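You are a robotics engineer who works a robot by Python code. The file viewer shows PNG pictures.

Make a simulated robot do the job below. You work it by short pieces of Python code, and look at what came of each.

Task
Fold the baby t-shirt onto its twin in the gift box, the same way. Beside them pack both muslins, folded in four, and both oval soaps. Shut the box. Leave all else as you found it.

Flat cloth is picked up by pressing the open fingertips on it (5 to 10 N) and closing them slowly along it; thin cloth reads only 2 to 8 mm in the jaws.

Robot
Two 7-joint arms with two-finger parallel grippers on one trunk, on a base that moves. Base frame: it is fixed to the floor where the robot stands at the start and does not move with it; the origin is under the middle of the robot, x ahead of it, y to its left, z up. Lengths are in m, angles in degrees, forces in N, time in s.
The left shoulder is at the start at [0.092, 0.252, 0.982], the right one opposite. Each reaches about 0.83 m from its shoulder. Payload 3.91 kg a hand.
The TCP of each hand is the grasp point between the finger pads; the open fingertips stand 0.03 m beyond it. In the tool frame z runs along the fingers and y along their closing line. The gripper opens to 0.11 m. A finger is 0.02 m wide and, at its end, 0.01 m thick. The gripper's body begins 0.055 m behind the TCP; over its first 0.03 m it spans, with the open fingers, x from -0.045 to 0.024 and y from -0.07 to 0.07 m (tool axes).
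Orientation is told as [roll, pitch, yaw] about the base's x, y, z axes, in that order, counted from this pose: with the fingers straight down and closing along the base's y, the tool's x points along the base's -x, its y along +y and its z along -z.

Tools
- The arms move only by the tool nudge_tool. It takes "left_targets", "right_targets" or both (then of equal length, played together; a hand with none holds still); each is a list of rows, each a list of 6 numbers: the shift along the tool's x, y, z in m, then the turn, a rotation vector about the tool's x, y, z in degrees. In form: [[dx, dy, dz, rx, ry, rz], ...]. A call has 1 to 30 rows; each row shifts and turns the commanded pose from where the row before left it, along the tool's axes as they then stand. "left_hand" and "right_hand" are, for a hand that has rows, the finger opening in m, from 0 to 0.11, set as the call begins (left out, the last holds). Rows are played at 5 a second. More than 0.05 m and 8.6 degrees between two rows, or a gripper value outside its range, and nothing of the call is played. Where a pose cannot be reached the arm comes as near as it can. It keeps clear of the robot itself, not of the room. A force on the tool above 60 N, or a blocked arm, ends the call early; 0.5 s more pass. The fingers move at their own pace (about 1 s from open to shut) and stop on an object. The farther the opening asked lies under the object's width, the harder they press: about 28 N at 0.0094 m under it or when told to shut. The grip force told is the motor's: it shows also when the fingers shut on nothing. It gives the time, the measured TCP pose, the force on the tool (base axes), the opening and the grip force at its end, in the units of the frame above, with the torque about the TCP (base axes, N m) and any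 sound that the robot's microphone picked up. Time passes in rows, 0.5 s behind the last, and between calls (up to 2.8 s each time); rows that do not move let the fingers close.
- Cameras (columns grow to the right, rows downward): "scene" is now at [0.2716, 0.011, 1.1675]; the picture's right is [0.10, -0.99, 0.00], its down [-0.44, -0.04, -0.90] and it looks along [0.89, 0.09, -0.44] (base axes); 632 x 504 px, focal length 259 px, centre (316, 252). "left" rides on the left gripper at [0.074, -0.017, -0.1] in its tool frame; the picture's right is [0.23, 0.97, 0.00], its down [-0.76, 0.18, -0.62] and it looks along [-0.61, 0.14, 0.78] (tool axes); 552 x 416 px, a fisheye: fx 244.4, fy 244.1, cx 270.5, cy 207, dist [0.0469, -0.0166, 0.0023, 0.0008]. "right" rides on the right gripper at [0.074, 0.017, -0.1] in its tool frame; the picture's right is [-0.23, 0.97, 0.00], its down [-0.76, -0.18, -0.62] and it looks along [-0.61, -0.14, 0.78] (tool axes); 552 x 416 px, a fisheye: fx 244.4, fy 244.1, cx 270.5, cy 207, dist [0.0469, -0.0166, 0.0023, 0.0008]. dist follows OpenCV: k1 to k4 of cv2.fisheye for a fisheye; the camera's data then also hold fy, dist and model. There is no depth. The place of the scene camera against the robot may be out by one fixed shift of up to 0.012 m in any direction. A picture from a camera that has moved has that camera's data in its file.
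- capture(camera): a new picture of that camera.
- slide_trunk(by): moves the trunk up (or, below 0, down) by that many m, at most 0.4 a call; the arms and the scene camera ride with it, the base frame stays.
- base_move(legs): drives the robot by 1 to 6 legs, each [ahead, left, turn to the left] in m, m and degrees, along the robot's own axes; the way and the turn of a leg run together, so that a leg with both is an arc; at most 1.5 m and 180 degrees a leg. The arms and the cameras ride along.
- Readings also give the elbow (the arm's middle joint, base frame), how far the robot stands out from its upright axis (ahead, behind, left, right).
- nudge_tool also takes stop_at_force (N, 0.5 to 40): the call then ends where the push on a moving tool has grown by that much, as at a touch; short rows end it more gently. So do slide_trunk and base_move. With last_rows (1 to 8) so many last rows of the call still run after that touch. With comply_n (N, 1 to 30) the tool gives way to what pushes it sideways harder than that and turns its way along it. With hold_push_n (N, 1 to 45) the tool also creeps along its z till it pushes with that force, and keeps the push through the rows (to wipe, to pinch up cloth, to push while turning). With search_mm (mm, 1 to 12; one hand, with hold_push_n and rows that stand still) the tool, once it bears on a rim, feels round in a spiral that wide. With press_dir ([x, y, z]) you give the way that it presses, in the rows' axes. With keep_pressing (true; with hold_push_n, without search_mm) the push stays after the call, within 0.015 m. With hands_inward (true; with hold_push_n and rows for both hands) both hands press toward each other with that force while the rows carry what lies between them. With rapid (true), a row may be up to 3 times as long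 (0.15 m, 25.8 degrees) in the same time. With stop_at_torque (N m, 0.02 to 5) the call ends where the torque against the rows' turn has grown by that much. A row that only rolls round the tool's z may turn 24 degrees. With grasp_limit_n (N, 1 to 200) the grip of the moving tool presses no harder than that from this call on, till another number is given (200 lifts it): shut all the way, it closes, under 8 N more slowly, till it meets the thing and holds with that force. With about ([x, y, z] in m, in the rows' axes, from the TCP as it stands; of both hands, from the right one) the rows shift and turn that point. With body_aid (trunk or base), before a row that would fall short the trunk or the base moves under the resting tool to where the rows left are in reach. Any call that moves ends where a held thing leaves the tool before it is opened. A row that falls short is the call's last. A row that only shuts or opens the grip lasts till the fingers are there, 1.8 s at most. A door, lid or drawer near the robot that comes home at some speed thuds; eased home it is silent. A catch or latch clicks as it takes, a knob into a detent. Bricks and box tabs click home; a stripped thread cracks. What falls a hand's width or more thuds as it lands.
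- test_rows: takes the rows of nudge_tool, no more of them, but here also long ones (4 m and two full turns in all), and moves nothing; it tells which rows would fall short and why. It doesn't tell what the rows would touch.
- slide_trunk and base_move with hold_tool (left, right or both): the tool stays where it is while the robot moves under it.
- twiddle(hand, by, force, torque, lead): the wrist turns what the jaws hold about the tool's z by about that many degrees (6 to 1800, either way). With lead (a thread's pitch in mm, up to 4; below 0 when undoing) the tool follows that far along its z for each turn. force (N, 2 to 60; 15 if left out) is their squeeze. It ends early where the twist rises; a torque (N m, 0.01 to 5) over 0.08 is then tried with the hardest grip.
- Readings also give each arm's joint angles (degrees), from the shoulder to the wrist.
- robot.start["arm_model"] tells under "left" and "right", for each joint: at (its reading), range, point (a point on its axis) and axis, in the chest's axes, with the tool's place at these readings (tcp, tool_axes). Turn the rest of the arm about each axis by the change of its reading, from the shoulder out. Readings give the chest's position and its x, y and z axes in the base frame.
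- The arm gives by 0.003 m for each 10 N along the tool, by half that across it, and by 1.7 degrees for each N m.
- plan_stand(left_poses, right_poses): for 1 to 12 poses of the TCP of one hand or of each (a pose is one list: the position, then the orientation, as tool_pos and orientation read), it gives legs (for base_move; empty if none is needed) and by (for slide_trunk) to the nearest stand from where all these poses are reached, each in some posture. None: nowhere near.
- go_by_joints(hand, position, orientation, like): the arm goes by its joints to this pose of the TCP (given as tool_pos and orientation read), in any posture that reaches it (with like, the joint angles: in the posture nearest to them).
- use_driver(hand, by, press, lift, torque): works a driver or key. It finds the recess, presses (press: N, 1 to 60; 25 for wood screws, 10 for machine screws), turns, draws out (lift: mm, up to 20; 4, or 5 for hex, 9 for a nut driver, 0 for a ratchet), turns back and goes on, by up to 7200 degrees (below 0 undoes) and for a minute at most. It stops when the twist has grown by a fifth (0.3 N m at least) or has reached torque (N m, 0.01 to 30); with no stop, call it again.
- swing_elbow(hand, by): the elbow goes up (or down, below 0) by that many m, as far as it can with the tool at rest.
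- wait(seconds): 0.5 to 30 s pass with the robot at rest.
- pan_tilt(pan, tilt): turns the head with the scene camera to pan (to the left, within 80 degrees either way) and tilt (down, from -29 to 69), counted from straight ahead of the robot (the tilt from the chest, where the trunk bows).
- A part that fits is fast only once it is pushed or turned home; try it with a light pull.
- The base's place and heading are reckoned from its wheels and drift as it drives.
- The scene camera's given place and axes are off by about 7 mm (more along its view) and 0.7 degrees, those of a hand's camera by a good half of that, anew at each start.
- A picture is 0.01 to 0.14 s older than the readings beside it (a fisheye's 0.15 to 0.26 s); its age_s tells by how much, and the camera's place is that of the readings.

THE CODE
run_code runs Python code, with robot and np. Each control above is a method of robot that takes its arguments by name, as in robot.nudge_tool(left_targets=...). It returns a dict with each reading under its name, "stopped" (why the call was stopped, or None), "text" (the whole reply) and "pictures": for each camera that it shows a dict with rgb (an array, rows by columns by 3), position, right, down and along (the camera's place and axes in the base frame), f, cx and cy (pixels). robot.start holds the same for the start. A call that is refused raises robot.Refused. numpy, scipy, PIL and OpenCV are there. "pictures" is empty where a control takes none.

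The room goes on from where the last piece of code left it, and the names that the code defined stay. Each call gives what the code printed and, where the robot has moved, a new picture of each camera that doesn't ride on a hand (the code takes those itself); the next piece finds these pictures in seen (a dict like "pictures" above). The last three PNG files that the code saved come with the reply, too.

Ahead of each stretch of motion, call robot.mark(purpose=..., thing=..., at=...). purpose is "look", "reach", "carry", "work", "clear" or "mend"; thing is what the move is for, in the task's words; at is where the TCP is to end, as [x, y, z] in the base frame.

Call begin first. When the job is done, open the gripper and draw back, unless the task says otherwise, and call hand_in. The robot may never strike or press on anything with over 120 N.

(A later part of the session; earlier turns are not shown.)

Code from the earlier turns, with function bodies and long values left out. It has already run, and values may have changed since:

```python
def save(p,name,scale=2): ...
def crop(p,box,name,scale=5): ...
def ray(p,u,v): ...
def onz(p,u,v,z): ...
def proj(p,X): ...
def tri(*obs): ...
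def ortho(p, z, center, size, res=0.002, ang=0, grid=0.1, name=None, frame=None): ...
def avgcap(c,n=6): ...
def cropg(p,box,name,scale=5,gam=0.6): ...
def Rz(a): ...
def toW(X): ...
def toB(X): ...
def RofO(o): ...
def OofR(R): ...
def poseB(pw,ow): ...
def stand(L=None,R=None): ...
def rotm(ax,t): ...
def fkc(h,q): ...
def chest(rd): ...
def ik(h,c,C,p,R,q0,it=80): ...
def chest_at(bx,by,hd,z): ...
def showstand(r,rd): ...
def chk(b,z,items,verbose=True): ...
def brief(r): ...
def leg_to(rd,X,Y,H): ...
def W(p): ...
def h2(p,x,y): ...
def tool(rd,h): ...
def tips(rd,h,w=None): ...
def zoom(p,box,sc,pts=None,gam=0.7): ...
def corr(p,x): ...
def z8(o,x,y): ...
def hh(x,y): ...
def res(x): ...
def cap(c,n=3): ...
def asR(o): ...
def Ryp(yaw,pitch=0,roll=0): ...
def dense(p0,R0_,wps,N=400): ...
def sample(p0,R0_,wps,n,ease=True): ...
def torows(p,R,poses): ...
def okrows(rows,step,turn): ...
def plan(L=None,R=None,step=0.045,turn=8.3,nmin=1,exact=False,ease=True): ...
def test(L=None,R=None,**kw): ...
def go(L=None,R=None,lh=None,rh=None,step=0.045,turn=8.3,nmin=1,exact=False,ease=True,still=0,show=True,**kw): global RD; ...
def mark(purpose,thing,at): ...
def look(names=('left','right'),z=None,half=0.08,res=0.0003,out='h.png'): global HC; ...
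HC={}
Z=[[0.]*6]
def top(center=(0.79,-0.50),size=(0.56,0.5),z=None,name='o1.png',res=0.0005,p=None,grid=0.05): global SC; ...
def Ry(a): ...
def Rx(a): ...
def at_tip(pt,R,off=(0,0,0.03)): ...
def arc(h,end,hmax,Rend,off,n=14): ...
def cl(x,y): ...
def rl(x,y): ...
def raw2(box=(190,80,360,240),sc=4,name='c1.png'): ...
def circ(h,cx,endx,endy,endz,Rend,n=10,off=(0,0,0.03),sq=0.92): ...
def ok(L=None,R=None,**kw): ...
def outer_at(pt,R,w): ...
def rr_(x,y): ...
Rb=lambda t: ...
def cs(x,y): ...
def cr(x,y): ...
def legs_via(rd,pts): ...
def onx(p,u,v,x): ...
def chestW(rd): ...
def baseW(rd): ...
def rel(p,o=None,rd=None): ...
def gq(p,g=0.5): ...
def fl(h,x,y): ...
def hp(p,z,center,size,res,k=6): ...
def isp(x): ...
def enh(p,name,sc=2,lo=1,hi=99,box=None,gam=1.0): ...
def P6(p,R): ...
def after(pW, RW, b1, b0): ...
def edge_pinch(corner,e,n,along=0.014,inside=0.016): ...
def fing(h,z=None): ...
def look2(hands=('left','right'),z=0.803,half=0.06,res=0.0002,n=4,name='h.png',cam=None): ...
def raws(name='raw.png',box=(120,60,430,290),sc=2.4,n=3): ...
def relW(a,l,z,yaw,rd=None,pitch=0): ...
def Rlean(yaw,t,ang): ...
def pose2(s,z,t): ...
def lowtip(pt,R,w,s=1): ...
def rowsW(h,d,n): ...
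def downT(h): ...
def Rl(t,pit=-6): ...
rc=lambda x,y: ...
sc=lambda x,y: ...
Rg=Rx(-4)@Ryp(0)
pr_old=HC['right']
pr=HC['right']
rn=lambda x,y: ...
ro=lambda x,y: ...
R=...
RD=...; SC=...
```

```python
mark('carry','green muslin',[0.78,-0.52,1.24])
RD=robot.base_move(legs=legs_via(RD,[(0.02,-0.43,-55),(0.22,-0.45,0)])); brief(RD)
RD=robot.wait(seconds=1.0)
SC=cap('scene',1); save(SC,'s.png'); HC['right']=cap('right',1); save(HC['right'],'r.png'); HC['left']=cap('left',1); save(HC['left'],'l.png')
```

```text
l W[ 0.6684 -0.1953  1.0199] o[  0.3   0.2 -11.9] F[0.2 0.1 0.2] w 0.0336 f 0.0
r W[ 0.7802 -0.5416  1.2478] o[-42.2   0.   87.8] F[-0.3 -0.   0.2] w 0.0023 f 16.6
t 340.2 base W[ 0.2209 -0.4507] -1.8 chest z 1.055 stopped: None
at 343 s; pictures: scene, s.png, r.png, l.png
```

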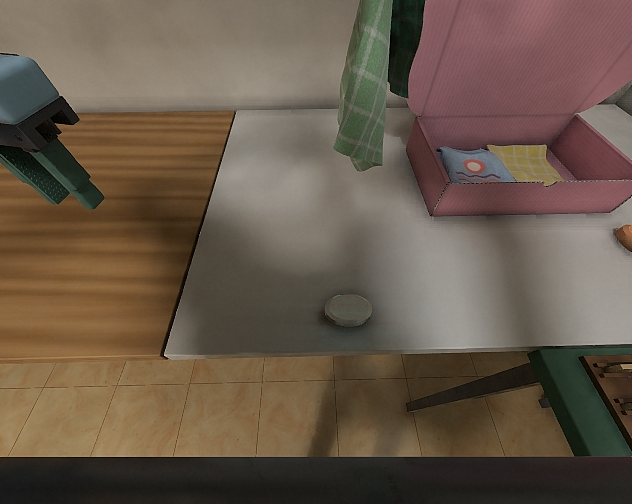

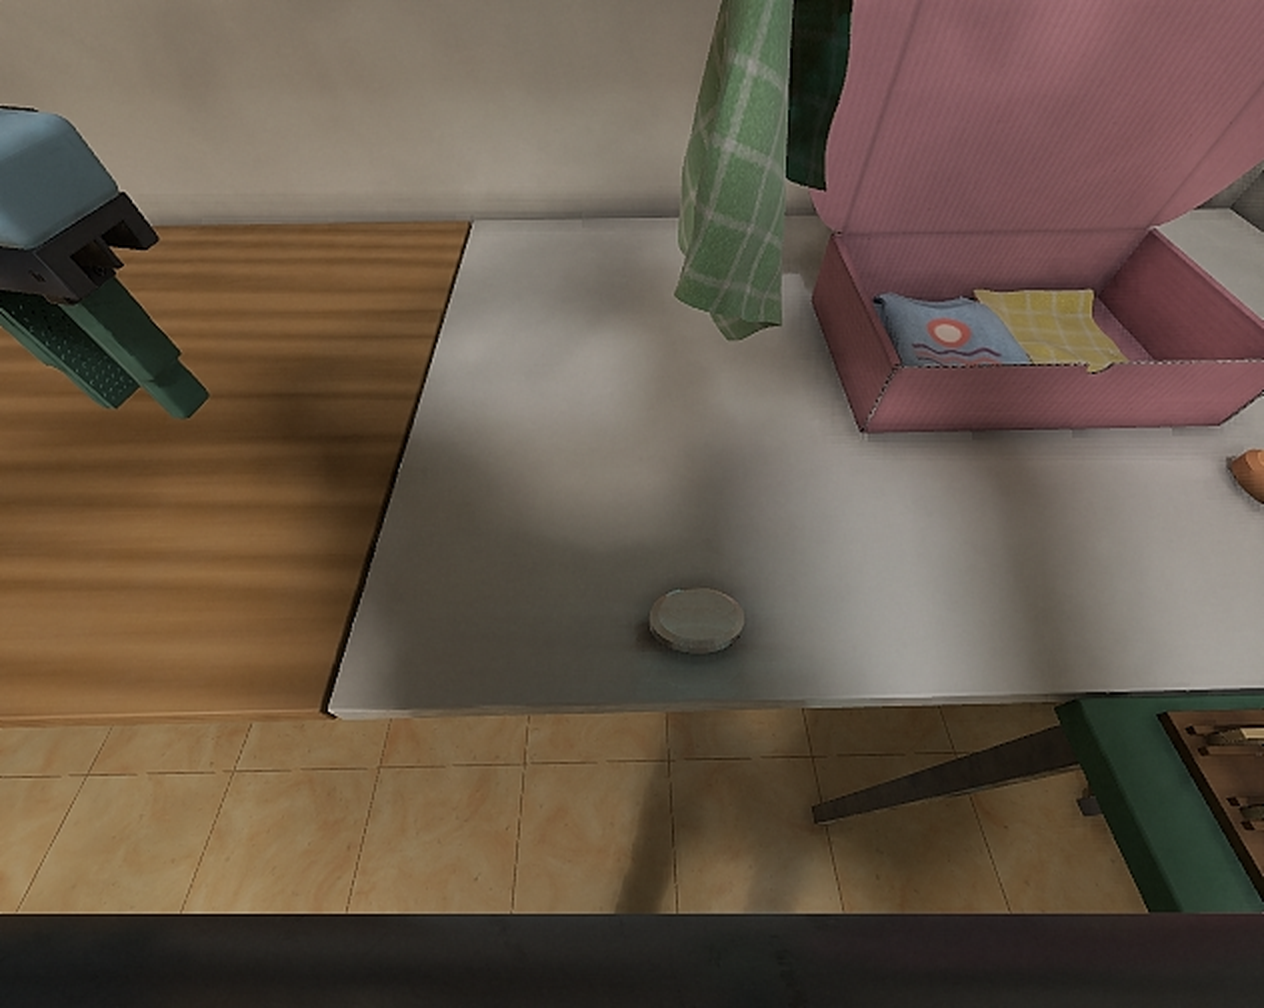

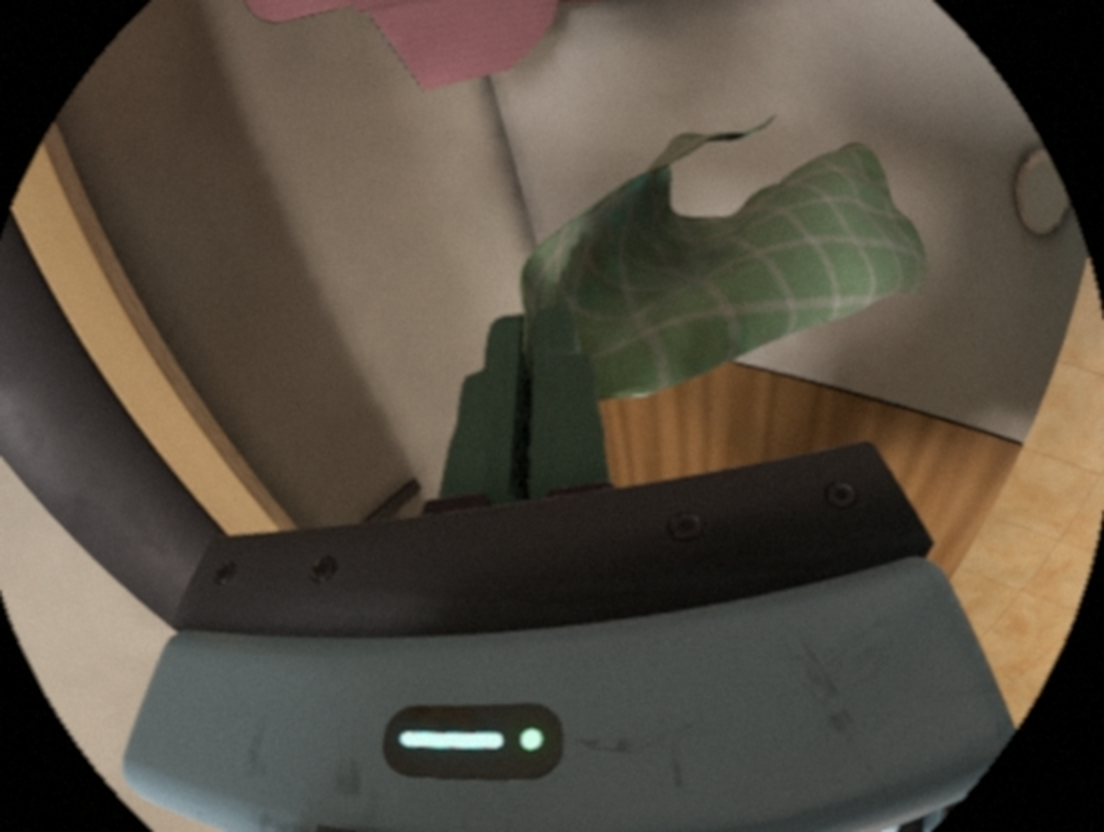

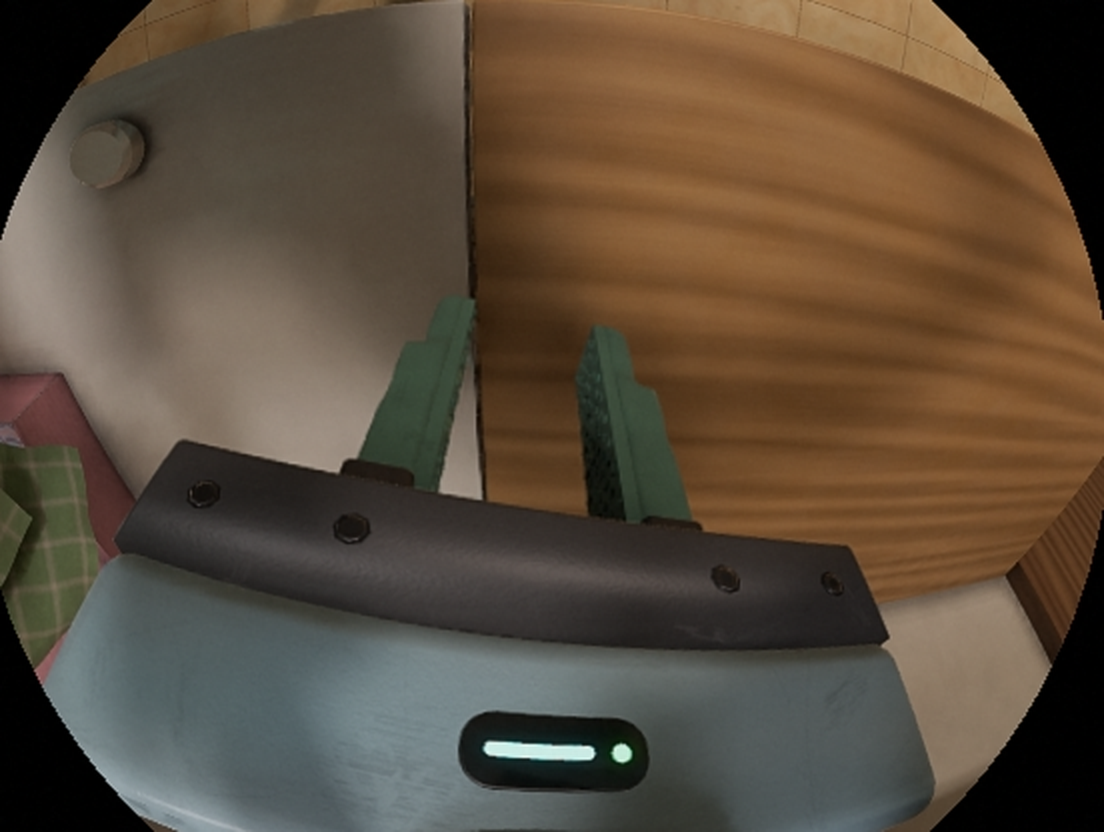

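```python
SC=cap('scene',3); pr=cap('right',3); pl=cap('left',3)
print('R corner',tri((SC,*hh(826,190)),(pr,*hh(775,115)),(pl,*hh(78,448))))
print('R corner',tri((SC,*hh(826,190)),(pr,*hh(775,115))))
print('L corner',tri((SC,*hh(680,250)),(pl,*hh(32,517))))
print('bottom',tri((SC,*hh(780,323)),(pr,*hh(858,143))), tri((SC,*hh(675,296)),(pr,*hh(920,285))))
enh(SC,'s.png',sc=6,box=(310,0,450,190),gam=0.7); enh(pl,'l.png',sc=7,box=(0,190,100,350),gam=0.7); enh(pr,'r.png',sc=5,box=(240,30,480,220),gam=0.7)
print(onz(SC,*hh(330,708),0.803),onz(SC,*hh(1060,694),0.803),onz(SC,*hh(866,432),0.803))
```

```text
R corner (array([ 0.8107, -0.5748,  0.9695]), [0.0605, 0.0032, 0.0588])
R corner (array([ 0.7839, -0.5822,  1.0419]), [0.0022, 0.0022])
L corner (array([ 0.7707, -0.4958,  1.0099]), [0.0025, 0.0025])
bottom (array([ 0.7507, -0.5605,  0.9736]), [0.0052, 0.0052]) (array([ 0.7065, -0.4871,  1.0221]), [0.0002, 0.0002])
[ 0.5484 -0.239   0.803 ] [ 0.5407 -0.7673  0.803 ] [ 0.8001 -0.7011  0.803 ]
at 345 s; pictures: s.png, l.png, r.png
```

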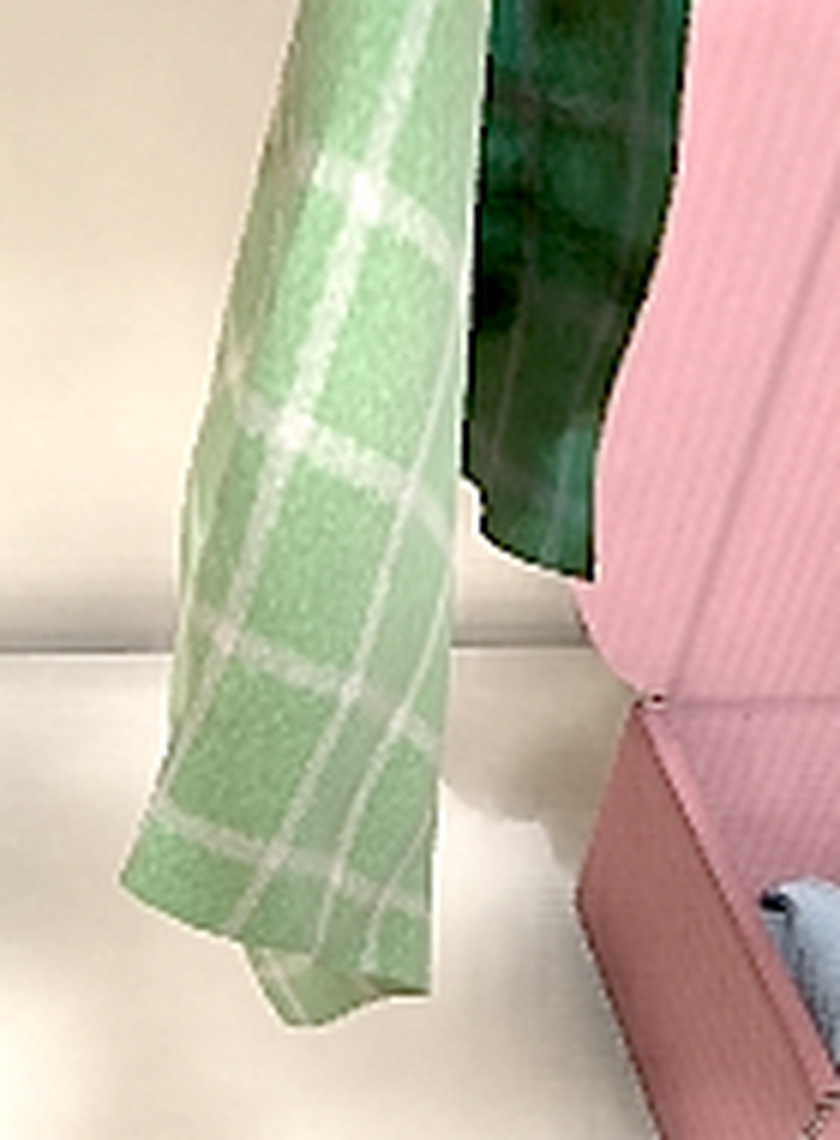

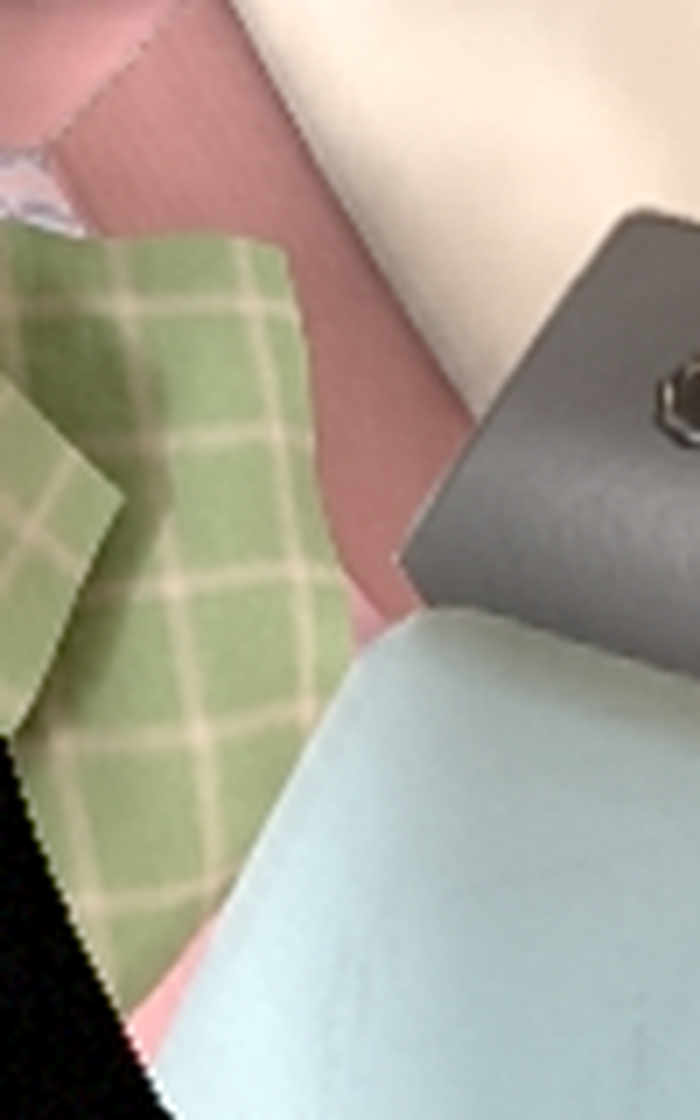

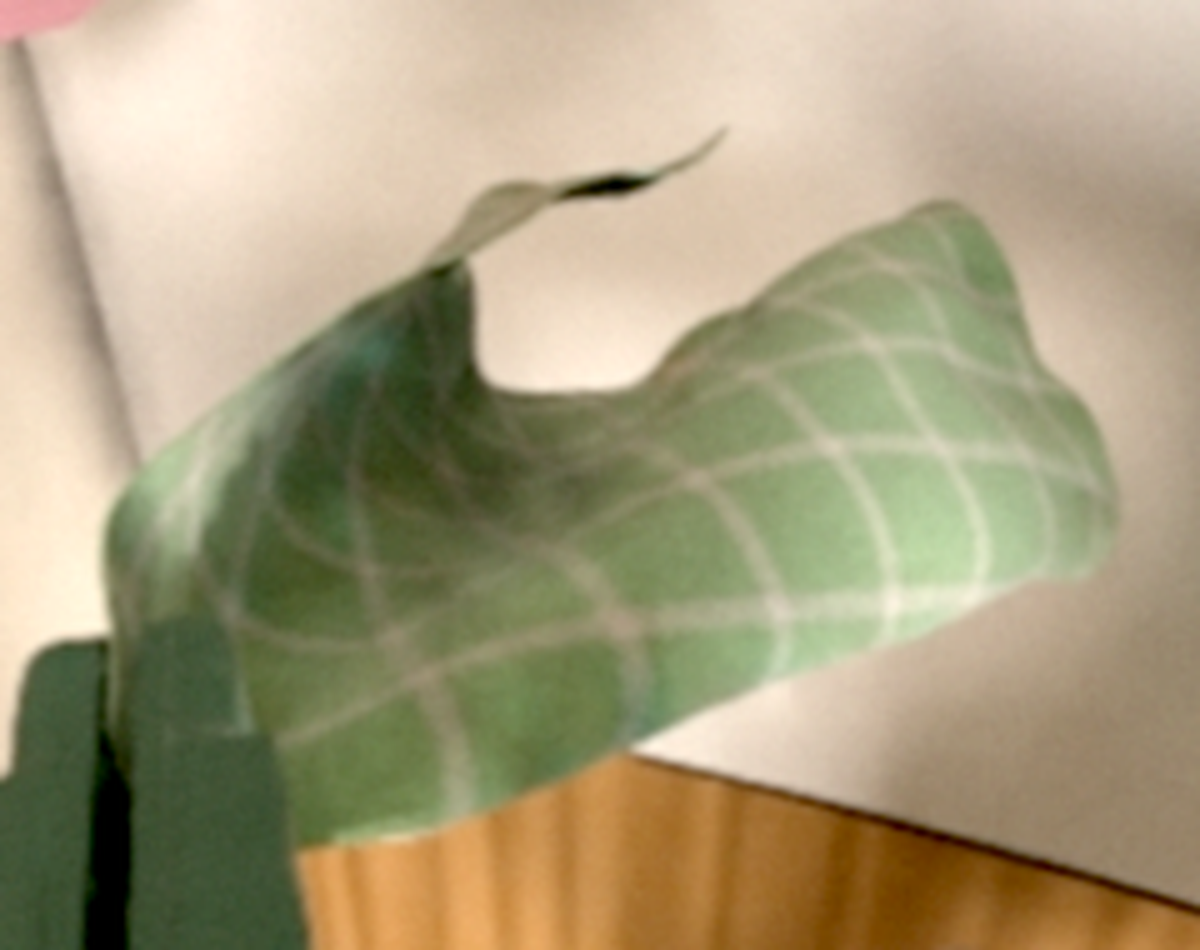

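```python
brief(RD)
R0=Ry(-42)@Ryp(90)
R=[at_tip(np.array([0.76,-0.50,1.215]),Rz(np.radians(40))@R0),at_tip(np.array([0.72,-0.44,1.205]),Rz(np.radians(82))@R0)]
L=[at_tip(np.array([0.67,-0.25,0.985]),Ryp(-55,-35)),at_tip(np.array([0.675,-0.385,0.985]),Ryp(-95,-70))]
if ok(L,R):
    mark('reach','green muslin',[0.675,-0.45,1.0])
    RD=go(L,R,lh=0.04,turn=6)
    RD=robot.wait(seconds=1.5)
    SC=cap('scene',2); save(SC,'s.png'); HC['right']=cap('right',2); save(HC['right'],'r.png'); HC['left']=cap('left',2); save(HC['left'],'l.png')
```

```text
l W[ 0.6691 -0.1949  1.0196] o[  0.3   0.2 -11.9] F[0.3 0.3 0.2] w 0.0336 f 0.1
r W[ 0.7813 -0.5412  1.247 ] o[-42.2   0.   87.8] F[-0.6 -0.2  0.1] w 0.0023 f 16.7
t 341.3 base W[ 0.2212 -0.4506] -1.7 chest z 1.055 stopped: None
left hand would fall short: row 12, 13, 14, 15, 16, 17 (row 12: joint 5, 6 at its end (1 is at the shoulder); short by 0.014 m and 7.0 degrees; the last pose is in reach with the trunk moved by -0.1 m; with body_aid the robot looks for a place from which the rows are in reach)
at 345 s; pictures: scene
```

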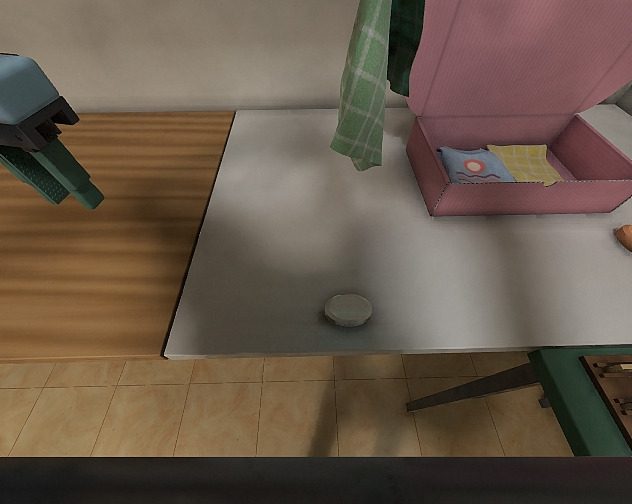

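```python
import io,contextlib
def okq(L=None,R=None,**kw):
    f=io.StringIO()
    with contextlib.redirect_stdout(f): r=ok(L,R,**kw)
    return r, f.getvalue()[:150]
for x,y in ((0.675,-0.385),(0.72,-0.385),(0.675,-0.30)):
  for yaw in (-95,-80):
    for pit in (-70,-55,-45):
        Rr=Ryp(yaw,pit)
        L=[at_tip(np.array([x-0.005,y+0.13,0.985]),Ryp(yaw*0.6,pit*0.5)),at_tip(np.array([x,y,0.985]),Rr),at_tip(np.array([x,y-0.11,0.985]),Rr)]
        print(x,y,yaw,pit,okq(L,None))
```

```text
0.675 -0.385 -95 -70 (False, 'left hand would fall short: row 12, 13, 14, 15, 16 (row 12: joint 5, 6 at its end (1 is at the shoulder); short by 0.013 m and 6.0 degrees; another po')
0.675 -0.385 -95 -55 (False, 'left hand would fall short: row 13, 14 (row 13: joint 3, 5, 6 at its end (1 is at the shoulder); short by 0.02 m and 7.0 degrees; another posture of t')
0.675 -0.385 -95 -45 (False, "left hand would fall short: row 19 (row 19: the arm would meet the robot's body; short by 0.007 m and 0.0 degrees; another posture of the arm reaches ")
0.675 -0.385 -80 -70 (False, 'left hand would fall short: row 13, 14 (row 13: joint 5, 6 at its end (1 is at the shoulder); short by 0.019 m and 6.0 degrees; another posture of the')
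0.675 -0.385 -80 -55 (False, "left hand would fall short: row 18 (row 18: the arm would meet the robot's body; short by 0.019 m and 0.0 degrees; another posture of the arm reaches ")
0.675 -0.385 -80 -45 (False, "left hand would fall short: row 17 (row 17: the arm would meet the robot's body; short by 0.016 m and 0.0 degrees; another posture of the arm reaches ")
0.72 -0.385 -95 -70 (False, 'left hand would fall short: row 14, 15, 16 (row 14: joint 5, 6 at its end (1 is at the shoulder); short by 0.019 m and 7.0 degrees; another posture of')
0.72 -0.385 -95 -55 (False, 'left hand would fall short: row 15 (row 15: joint 5, 6 at its end (1 is at the shoulder); short by 0.005 m and 2.0 degrees; another posture of the arm')
0.72 -0.385 -95 -45 (True, '')
0.72 -0.385 -80 -70 (True, '')
0.72 -0.385 -80 -55 (True, '')
0.72 -0.385 -80 -45 (True, '')
0.675 -0.3 -95 -70 (False, 'left hand would fall short: row 10, 11, 12, 13, 14, 15, 16 (row 10: joint 3, 5, 6 at its end (1 is at the shoulder); short by 0.004 m and 7.0 degrees;')
0.675 -0.3 -95 -55 (False, 'left hand would fall short: row 10, 11, 12, 13, 14, 15 (row 10: joint 3, 6 at its end (1 is at the shoulder); short by 0.008 m and 7.0 degrees; anothe')
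0.675 -0.3 -95 -45 (False, 'left hand would fall short: row 9, 10, 11, 12, 13, 14 (row 9: joint 3, 6 at its end (1 is at the shoulder); short by 0.002 m and 3.0 degrees; another ')
0.675 -0.3 -80 -70 (False, 'left hand would fall short: row 10, 11, 12, 13, 14 (row 10: joint 5, 6 at its end (1 is at the shoulder); short by 0.012 m and 7.0 degrees; another po')
0.675 -0.3 -80 -55 (False, 'left hand would fall short: row 10, 11, 12, 13 (row 10: joint 3, 5, 6 at its end (1 is at the shoulder); short by 0.014 m and 6.0 degrees; another pos')
0.675 -0.3 -80 -45 (False, 'left hand would fall short: row 10, 11, 12 (row 10: joint 3, 6 at its end (1 is at the shoulder); short by 0.007 m and 3.0 degrees; another posture of')
at 345 s; pictures: scene
```

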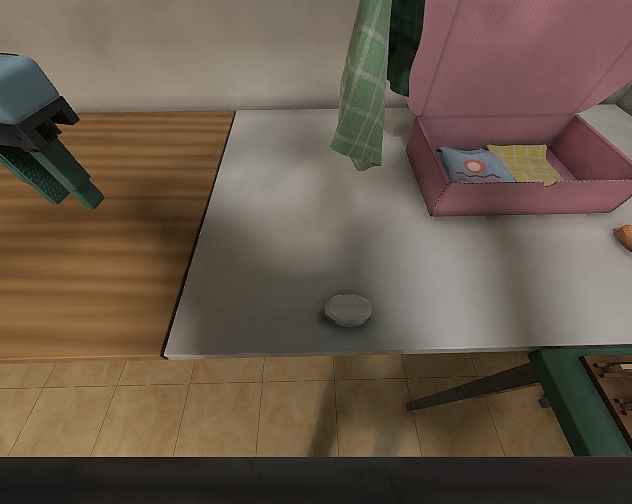

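```python
R=[at_tip(np.array([0.775,-0.50,1.19]),Rz(np.radians(40))@R0),at_tip(np.array([0.76,-0.44,1.17]),Rz(np.radians(88))@R0)]
RLg=Ryp(-82,-62)
L=[at_tip(np.array([0.70,-0.255,0.965]),Ryp(-48,-30)),at_tip(np.array([0.708,-0.385,0.96]),RLg)]
if ok(L+[at_tip(np.array([0.72,-0.49,0.955]),RLg)],None) and ok(L,R):
    mark('reach','green muslin',[0.715,-0.46,0.97])
    RD=go(L,R,lh=0.04,turn=6)
    RD=robot.wait(seconds=1.5)
    SC=cap('scene',2); save(SC,'s.png'); HC['right']=cap('right',2); save(HC['right'],'r.png'); HC['left']=cap('left',2); save(HC['left'],'l.png')
```

```text
l W[ 0.52   -0.1686  0.9265] o[-87.6  39.1 -76.1] F[ 0.3 -0.2  0.5] w 0.0397 f 0.0
r W[ 0.864  -0.4889  1.2236] o[-42.5 -42.3  88.2] F[-0.2 -0.1  0.3] w 0.0023 f 16.4
t 350.3 base W[ 0.2212 -0.4506] -1.7 chest z 1.055 stopped: None
left joints allow a turn about the tool's z of: [190.0, -160.0]
right joints allow a turn about the tool's z of: [180.0, -160.0]
at 352 s; pictures: scene, s.png, r.png, l.png
```

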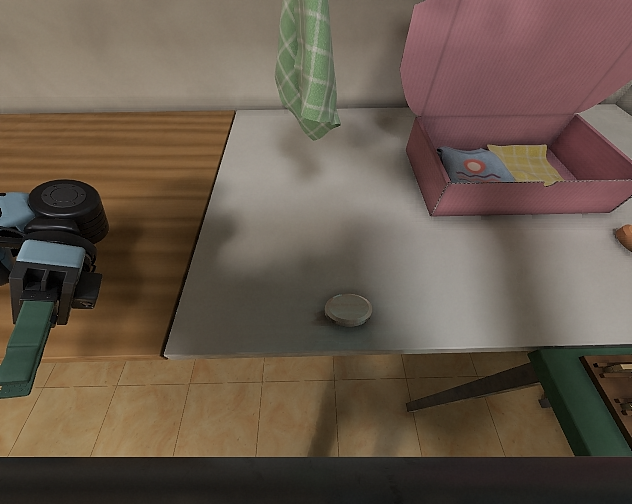

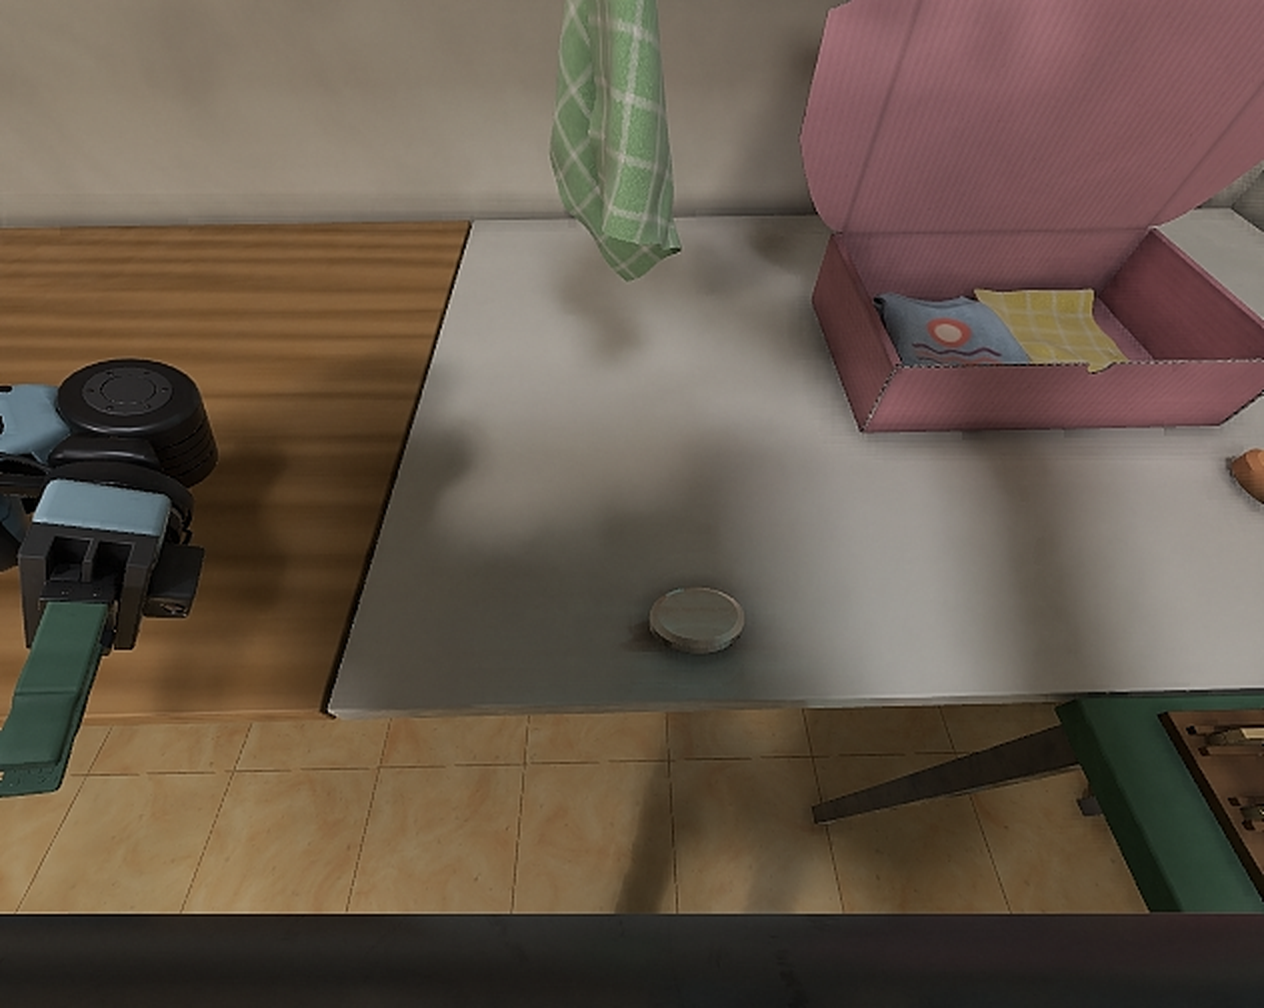

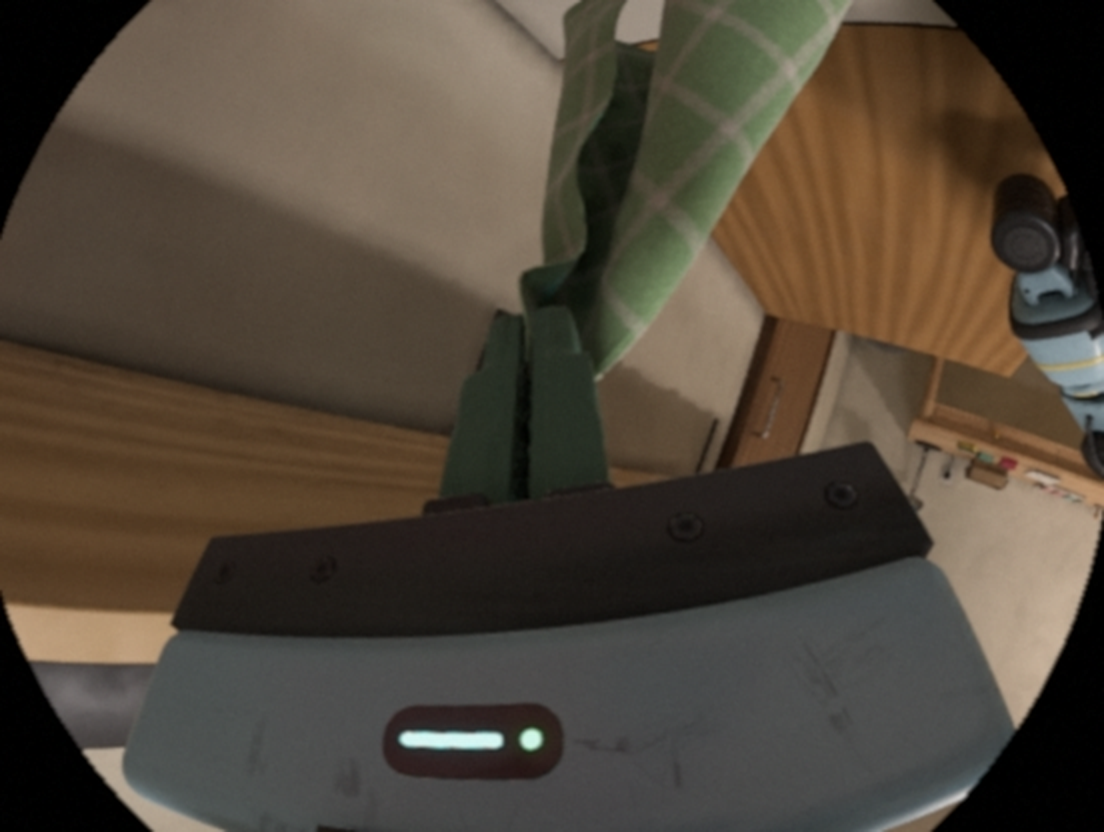

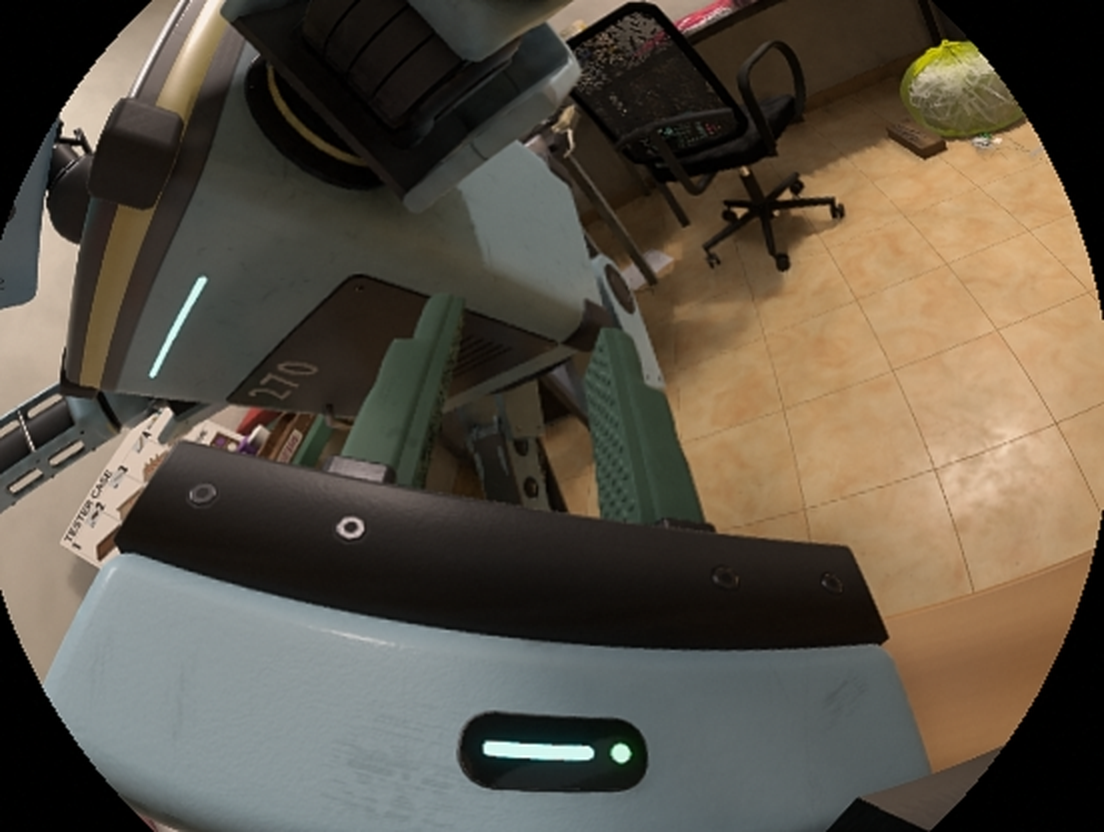

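```python
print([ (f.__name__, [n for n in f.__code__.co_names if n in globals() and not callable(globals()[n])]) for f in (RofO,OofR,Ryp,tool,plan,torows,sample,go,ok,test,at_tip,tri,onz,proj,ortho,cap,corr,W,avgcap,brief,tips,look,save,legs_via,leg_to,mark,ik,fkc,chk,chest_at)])
R0=np.diag([-1.,1.,-1.])
print(RD['text'])
brief(RD)
for h in ('left','right'):
    p,Rt=tool(RD,h); print(h,p,'x',Rt[:,0],'y',Rt[:,1],'z',Rt[:,2],'elbow',toW(RD[h+'_elbow']))
print(Ryp(0))
```

```text
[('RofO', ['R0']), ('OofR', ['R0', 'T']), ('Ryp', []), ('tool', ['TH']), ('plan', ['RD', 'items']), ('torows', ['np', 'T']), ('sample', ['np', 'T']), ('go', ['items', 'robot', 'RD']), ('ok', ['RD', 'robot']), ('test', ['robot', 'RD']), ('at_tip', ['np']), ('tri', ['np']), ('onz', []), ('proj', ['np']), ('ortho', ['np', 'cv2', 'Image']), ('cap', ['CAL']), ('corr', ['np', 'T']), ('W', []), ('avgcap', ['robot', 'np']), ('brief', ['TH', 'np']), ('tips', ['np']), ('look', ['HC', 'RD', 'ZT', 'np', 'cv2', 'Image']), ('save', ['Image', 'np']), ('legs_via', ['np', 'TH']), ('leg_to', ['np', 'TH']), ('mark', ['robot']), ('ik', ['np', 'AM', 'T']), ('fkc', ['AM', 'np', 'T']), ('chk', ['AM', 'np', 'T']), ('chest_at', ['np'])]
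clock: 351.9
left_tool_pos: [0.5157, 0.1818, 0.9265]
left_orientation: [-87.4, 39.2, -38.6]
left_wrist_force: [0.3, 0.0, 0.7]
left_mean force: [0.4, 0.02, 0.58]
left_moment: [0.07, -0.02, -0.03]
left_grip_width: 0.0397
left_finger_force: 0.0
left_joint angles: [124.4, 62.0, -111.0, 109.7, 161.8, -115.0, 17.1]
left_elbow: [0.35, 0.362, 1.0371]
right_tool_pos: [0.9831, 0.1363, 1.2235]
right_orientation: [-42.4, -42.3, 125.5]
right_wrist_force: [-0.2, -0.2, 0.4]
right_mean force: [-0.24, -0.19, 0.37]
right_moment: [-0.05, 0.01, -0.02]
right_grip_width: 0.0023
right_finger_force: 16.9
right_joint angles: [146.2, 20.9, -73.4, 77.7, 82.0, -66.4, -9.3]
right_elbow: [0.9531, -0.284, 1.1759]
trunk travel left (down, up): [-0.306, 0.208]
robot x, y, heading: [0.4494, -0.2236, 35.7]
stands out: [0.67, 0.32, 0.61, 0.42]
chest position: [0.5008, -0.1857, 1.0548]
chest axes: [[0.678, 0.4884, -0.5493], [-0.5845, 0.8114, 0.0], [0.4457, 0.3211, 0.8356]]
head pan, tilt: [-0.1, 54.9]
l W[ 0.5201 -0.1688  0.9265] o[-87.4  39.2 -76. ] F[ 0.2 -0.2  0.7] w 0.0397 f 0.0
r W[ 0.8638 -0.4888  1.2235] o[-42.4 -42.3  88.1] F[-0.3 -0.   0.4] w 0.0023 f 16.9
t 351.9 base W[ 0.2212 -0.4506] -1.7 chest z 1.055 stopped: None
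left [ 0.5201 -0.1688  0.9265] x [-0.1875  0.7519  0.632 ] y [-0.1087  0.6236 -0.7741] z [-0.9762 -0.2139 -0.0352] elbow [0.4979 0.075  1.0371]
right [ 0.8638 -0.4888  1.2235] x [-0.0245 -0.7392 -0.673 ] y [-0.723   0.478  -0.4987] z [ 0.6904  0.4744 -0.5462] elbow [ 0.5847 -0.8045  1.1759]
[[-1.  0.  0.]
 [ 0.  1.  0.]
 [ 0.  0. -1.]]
at 352 s; pictures: none, as the robot has not moved
```

```python
RRh=Ry(-42)@Ryp(90)
R=[at_tip(np.array([0.81,-0.46,1.185]),Rz(np.radians(55))@RRh),at_tip(np.array([0.76,-0.44,1.17]),Rz(np.radians(88))@RRh)]
RLg=Ryp(-82,-62)
L=[at_tip(np.array([0.64,-0.27,0.93]),Ry(25)@Ryp(-80,-35)),at_tip(np.array([0.708,-0.385,0.96]),RLg)]
print(R[-1],L[-1])
if ok(L+[at_tip(np.array([0.72,-0.49,0.955]),RLg)],None) and ok(L,R):
    mark('mend','green muslin',[0.705,-0.36,0.975])
    RD=go(L,R,lh=0.04,turn=7)
    RD=robot.wait(seconds=1.0)
    SC=cap('scene',2); save(SC,'s.png'); HC['right']=cap('right',2); save(HC['right'],'r.png'); HC['left']=cap('left',2); save(HC['left'],'l.png')
```

```text
(array([ 0.7593, -0.4601,  1.1923]), array([[ 0.9994, -0.0259,  0.0234],
       [-0.0349, -0.7427,  0.6687],
       [-0.    , -0.6691, -0.7431]])) (array([ 0.7043, -0.3588,  0.9741]), array([[-0.0653,  0.9903,  0.1229],
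       [ 0.4649,  0.1392, -0.8744],
       [-0.8829, -0.    , -0.4695]]))
l W[ 0.7046 -0.3584  0.9738] o[ -0.5 -61.9 -81.8] F[-0.2  0.5 -0.2] w 0.0397 f 0.1
r W[ 0.759  -0.4603  1.1923] o[-41.9   0.  178. ] F[0.  0.2 0. ] w 0.0023 f 17.0
t 357.3 base W[ 0.2212 -0.4506] -1.7 chest z 1.055 stopped: None
left joints allow a turn about the tool's z of: [150.0, -240.0]
right joints allow a turn about the tool's z of: [310.0, -60.0]
at 359 s; pictures: scene, s.png, r.png, l.png
```

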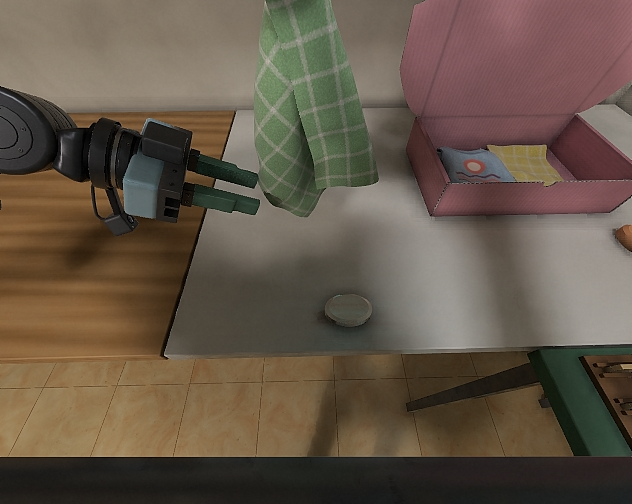

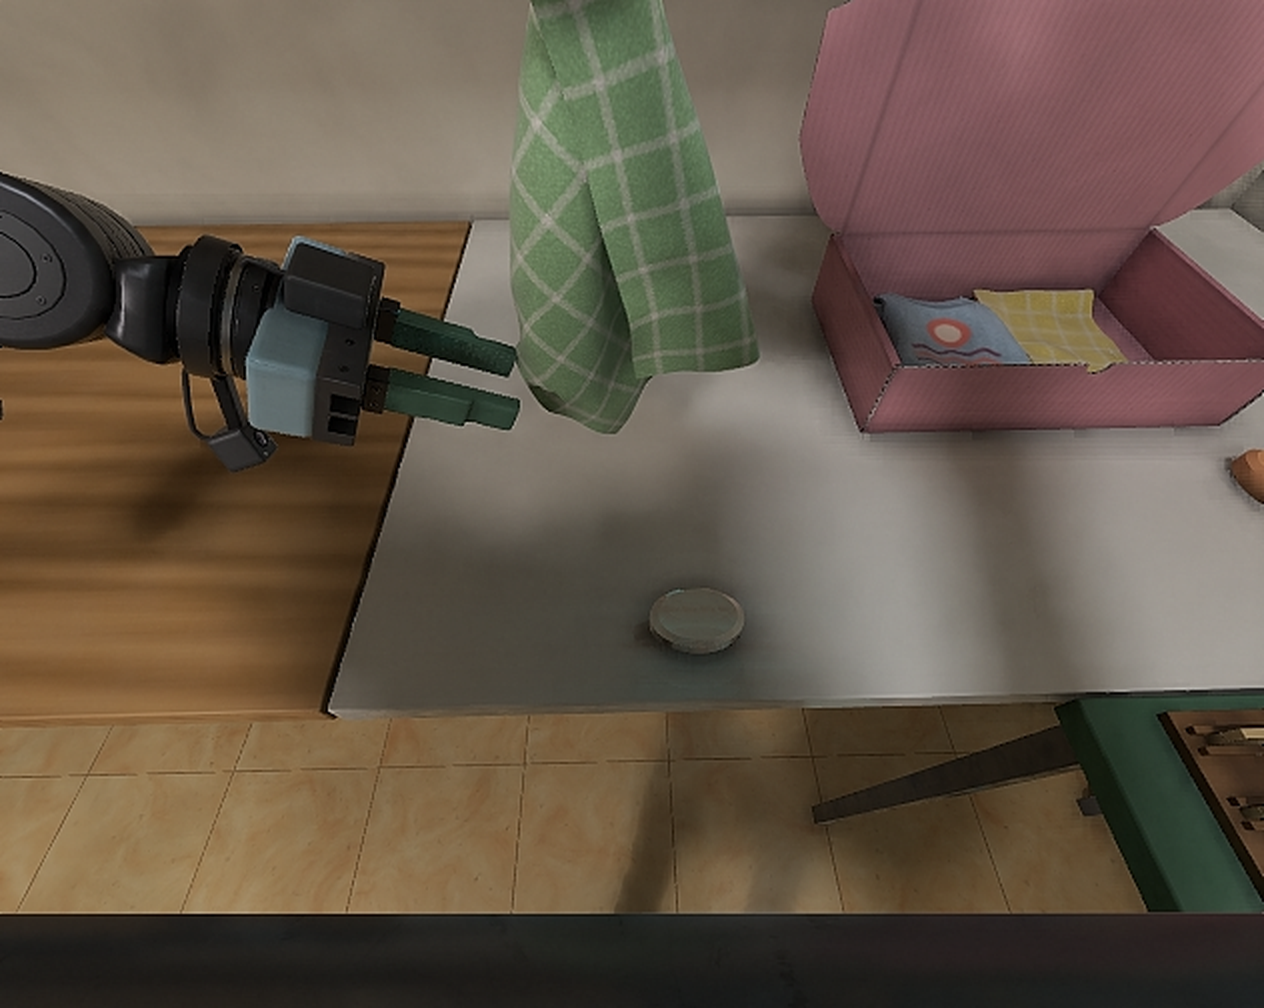

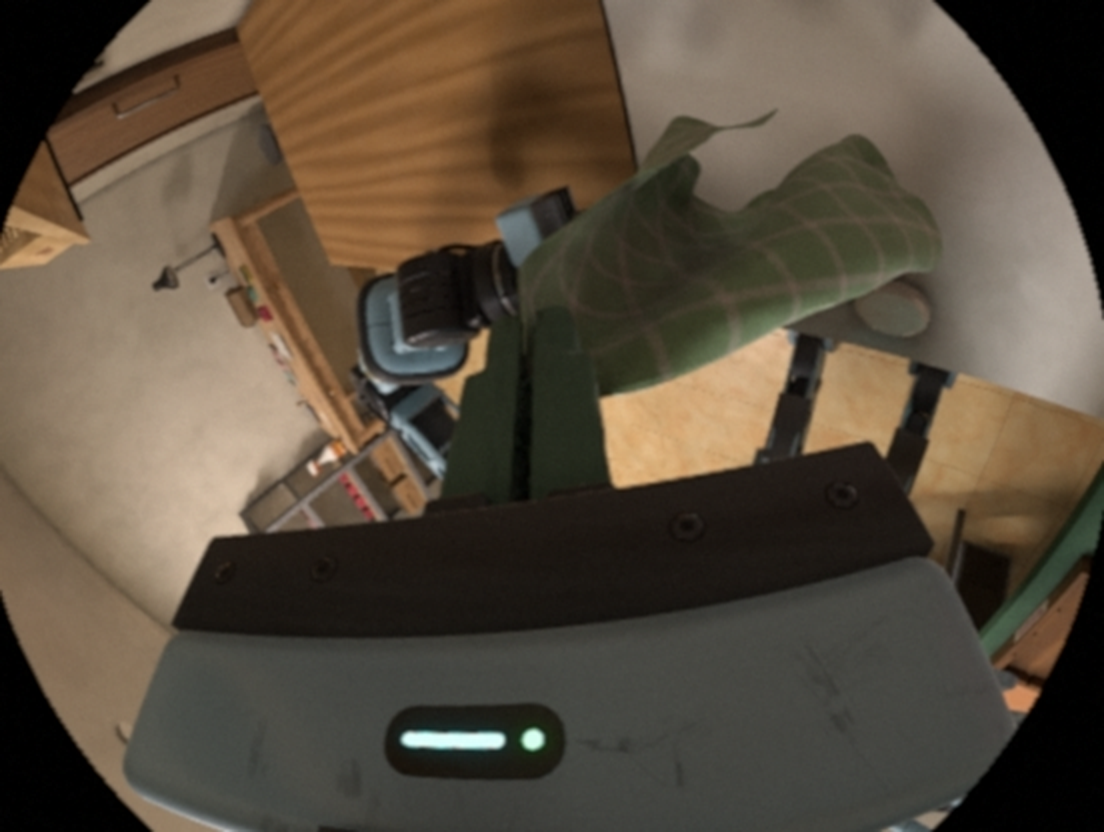

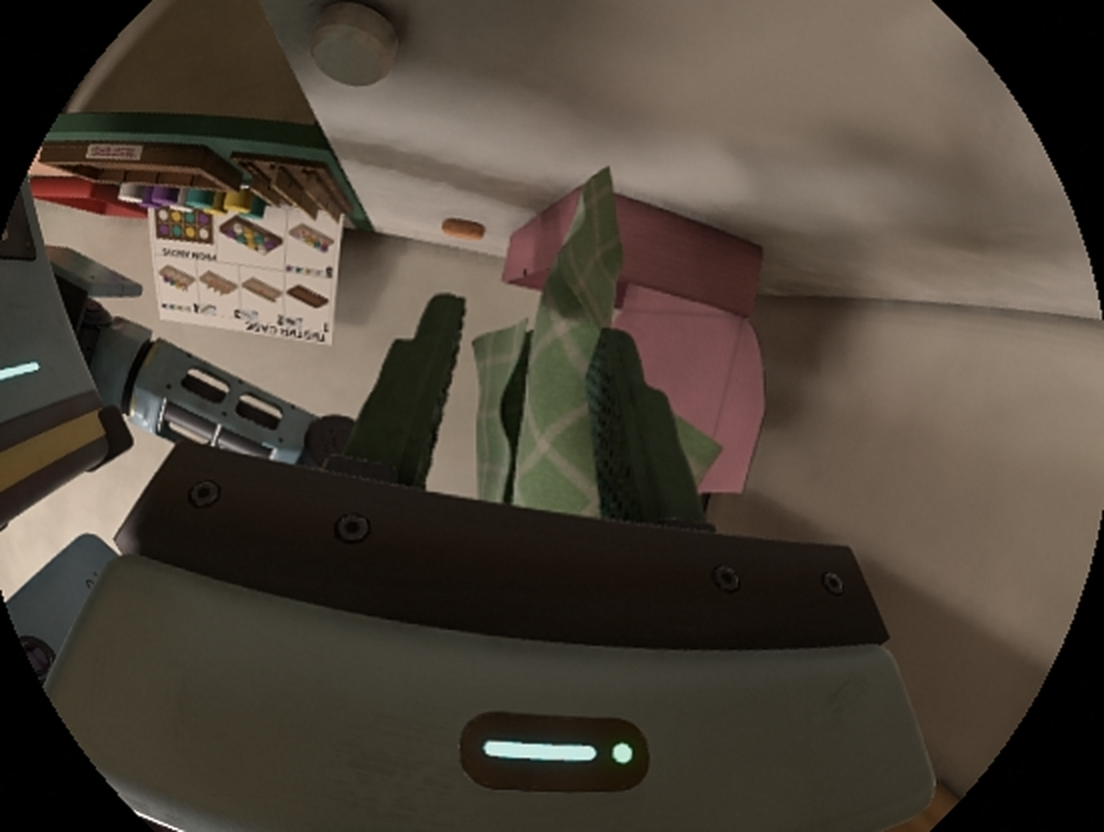

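```python
SC=cap('scene',4); pl=cap('left',4); pr=cap('right',2)
enh(SC,'s.png',sc=6,box=(230,0,400,225),gam=0.8); enh(pl,'l.png',sc=7,box=(210,70,380,270),gam=0.8)
for q in ((473,340),(527,318)):
    print(q,tri((SC,*hh(637,378)),(pl,*hh(*q))),tri((SC,*hh(758,362)),(pl,*hh(*q))))
print('bottom',tri((SC,*hh(612,433)),(pl,*hh(609,167))))
print('far corner',tri((pr,*hh(777,110)),(pl,*hh(722,450))))
```

```text
(473, 340) (array([ 0.7019, -0.4659,  0.9673]), [0.0007, 0.0007]) (array([ 0.7107, -0.5438,  0.9709]), [0.0002, 0.0002])
(527, 318) (array([ 0.7237, -0.4664,  0.9507]), [0.0013, 0.0013]) (array([ 0.7418, -0.5532,  0.9484]), [0.0026, 0.0026])
bottom (array([ 0.7417, -0.4467,  0.8757]), [0.0005, 0.0005])
far corner (array([ 0.8139, -0.4472,  0.9913]), [0.0191, 0.0191])
at 359 s; pictures: s.png, l.png
```

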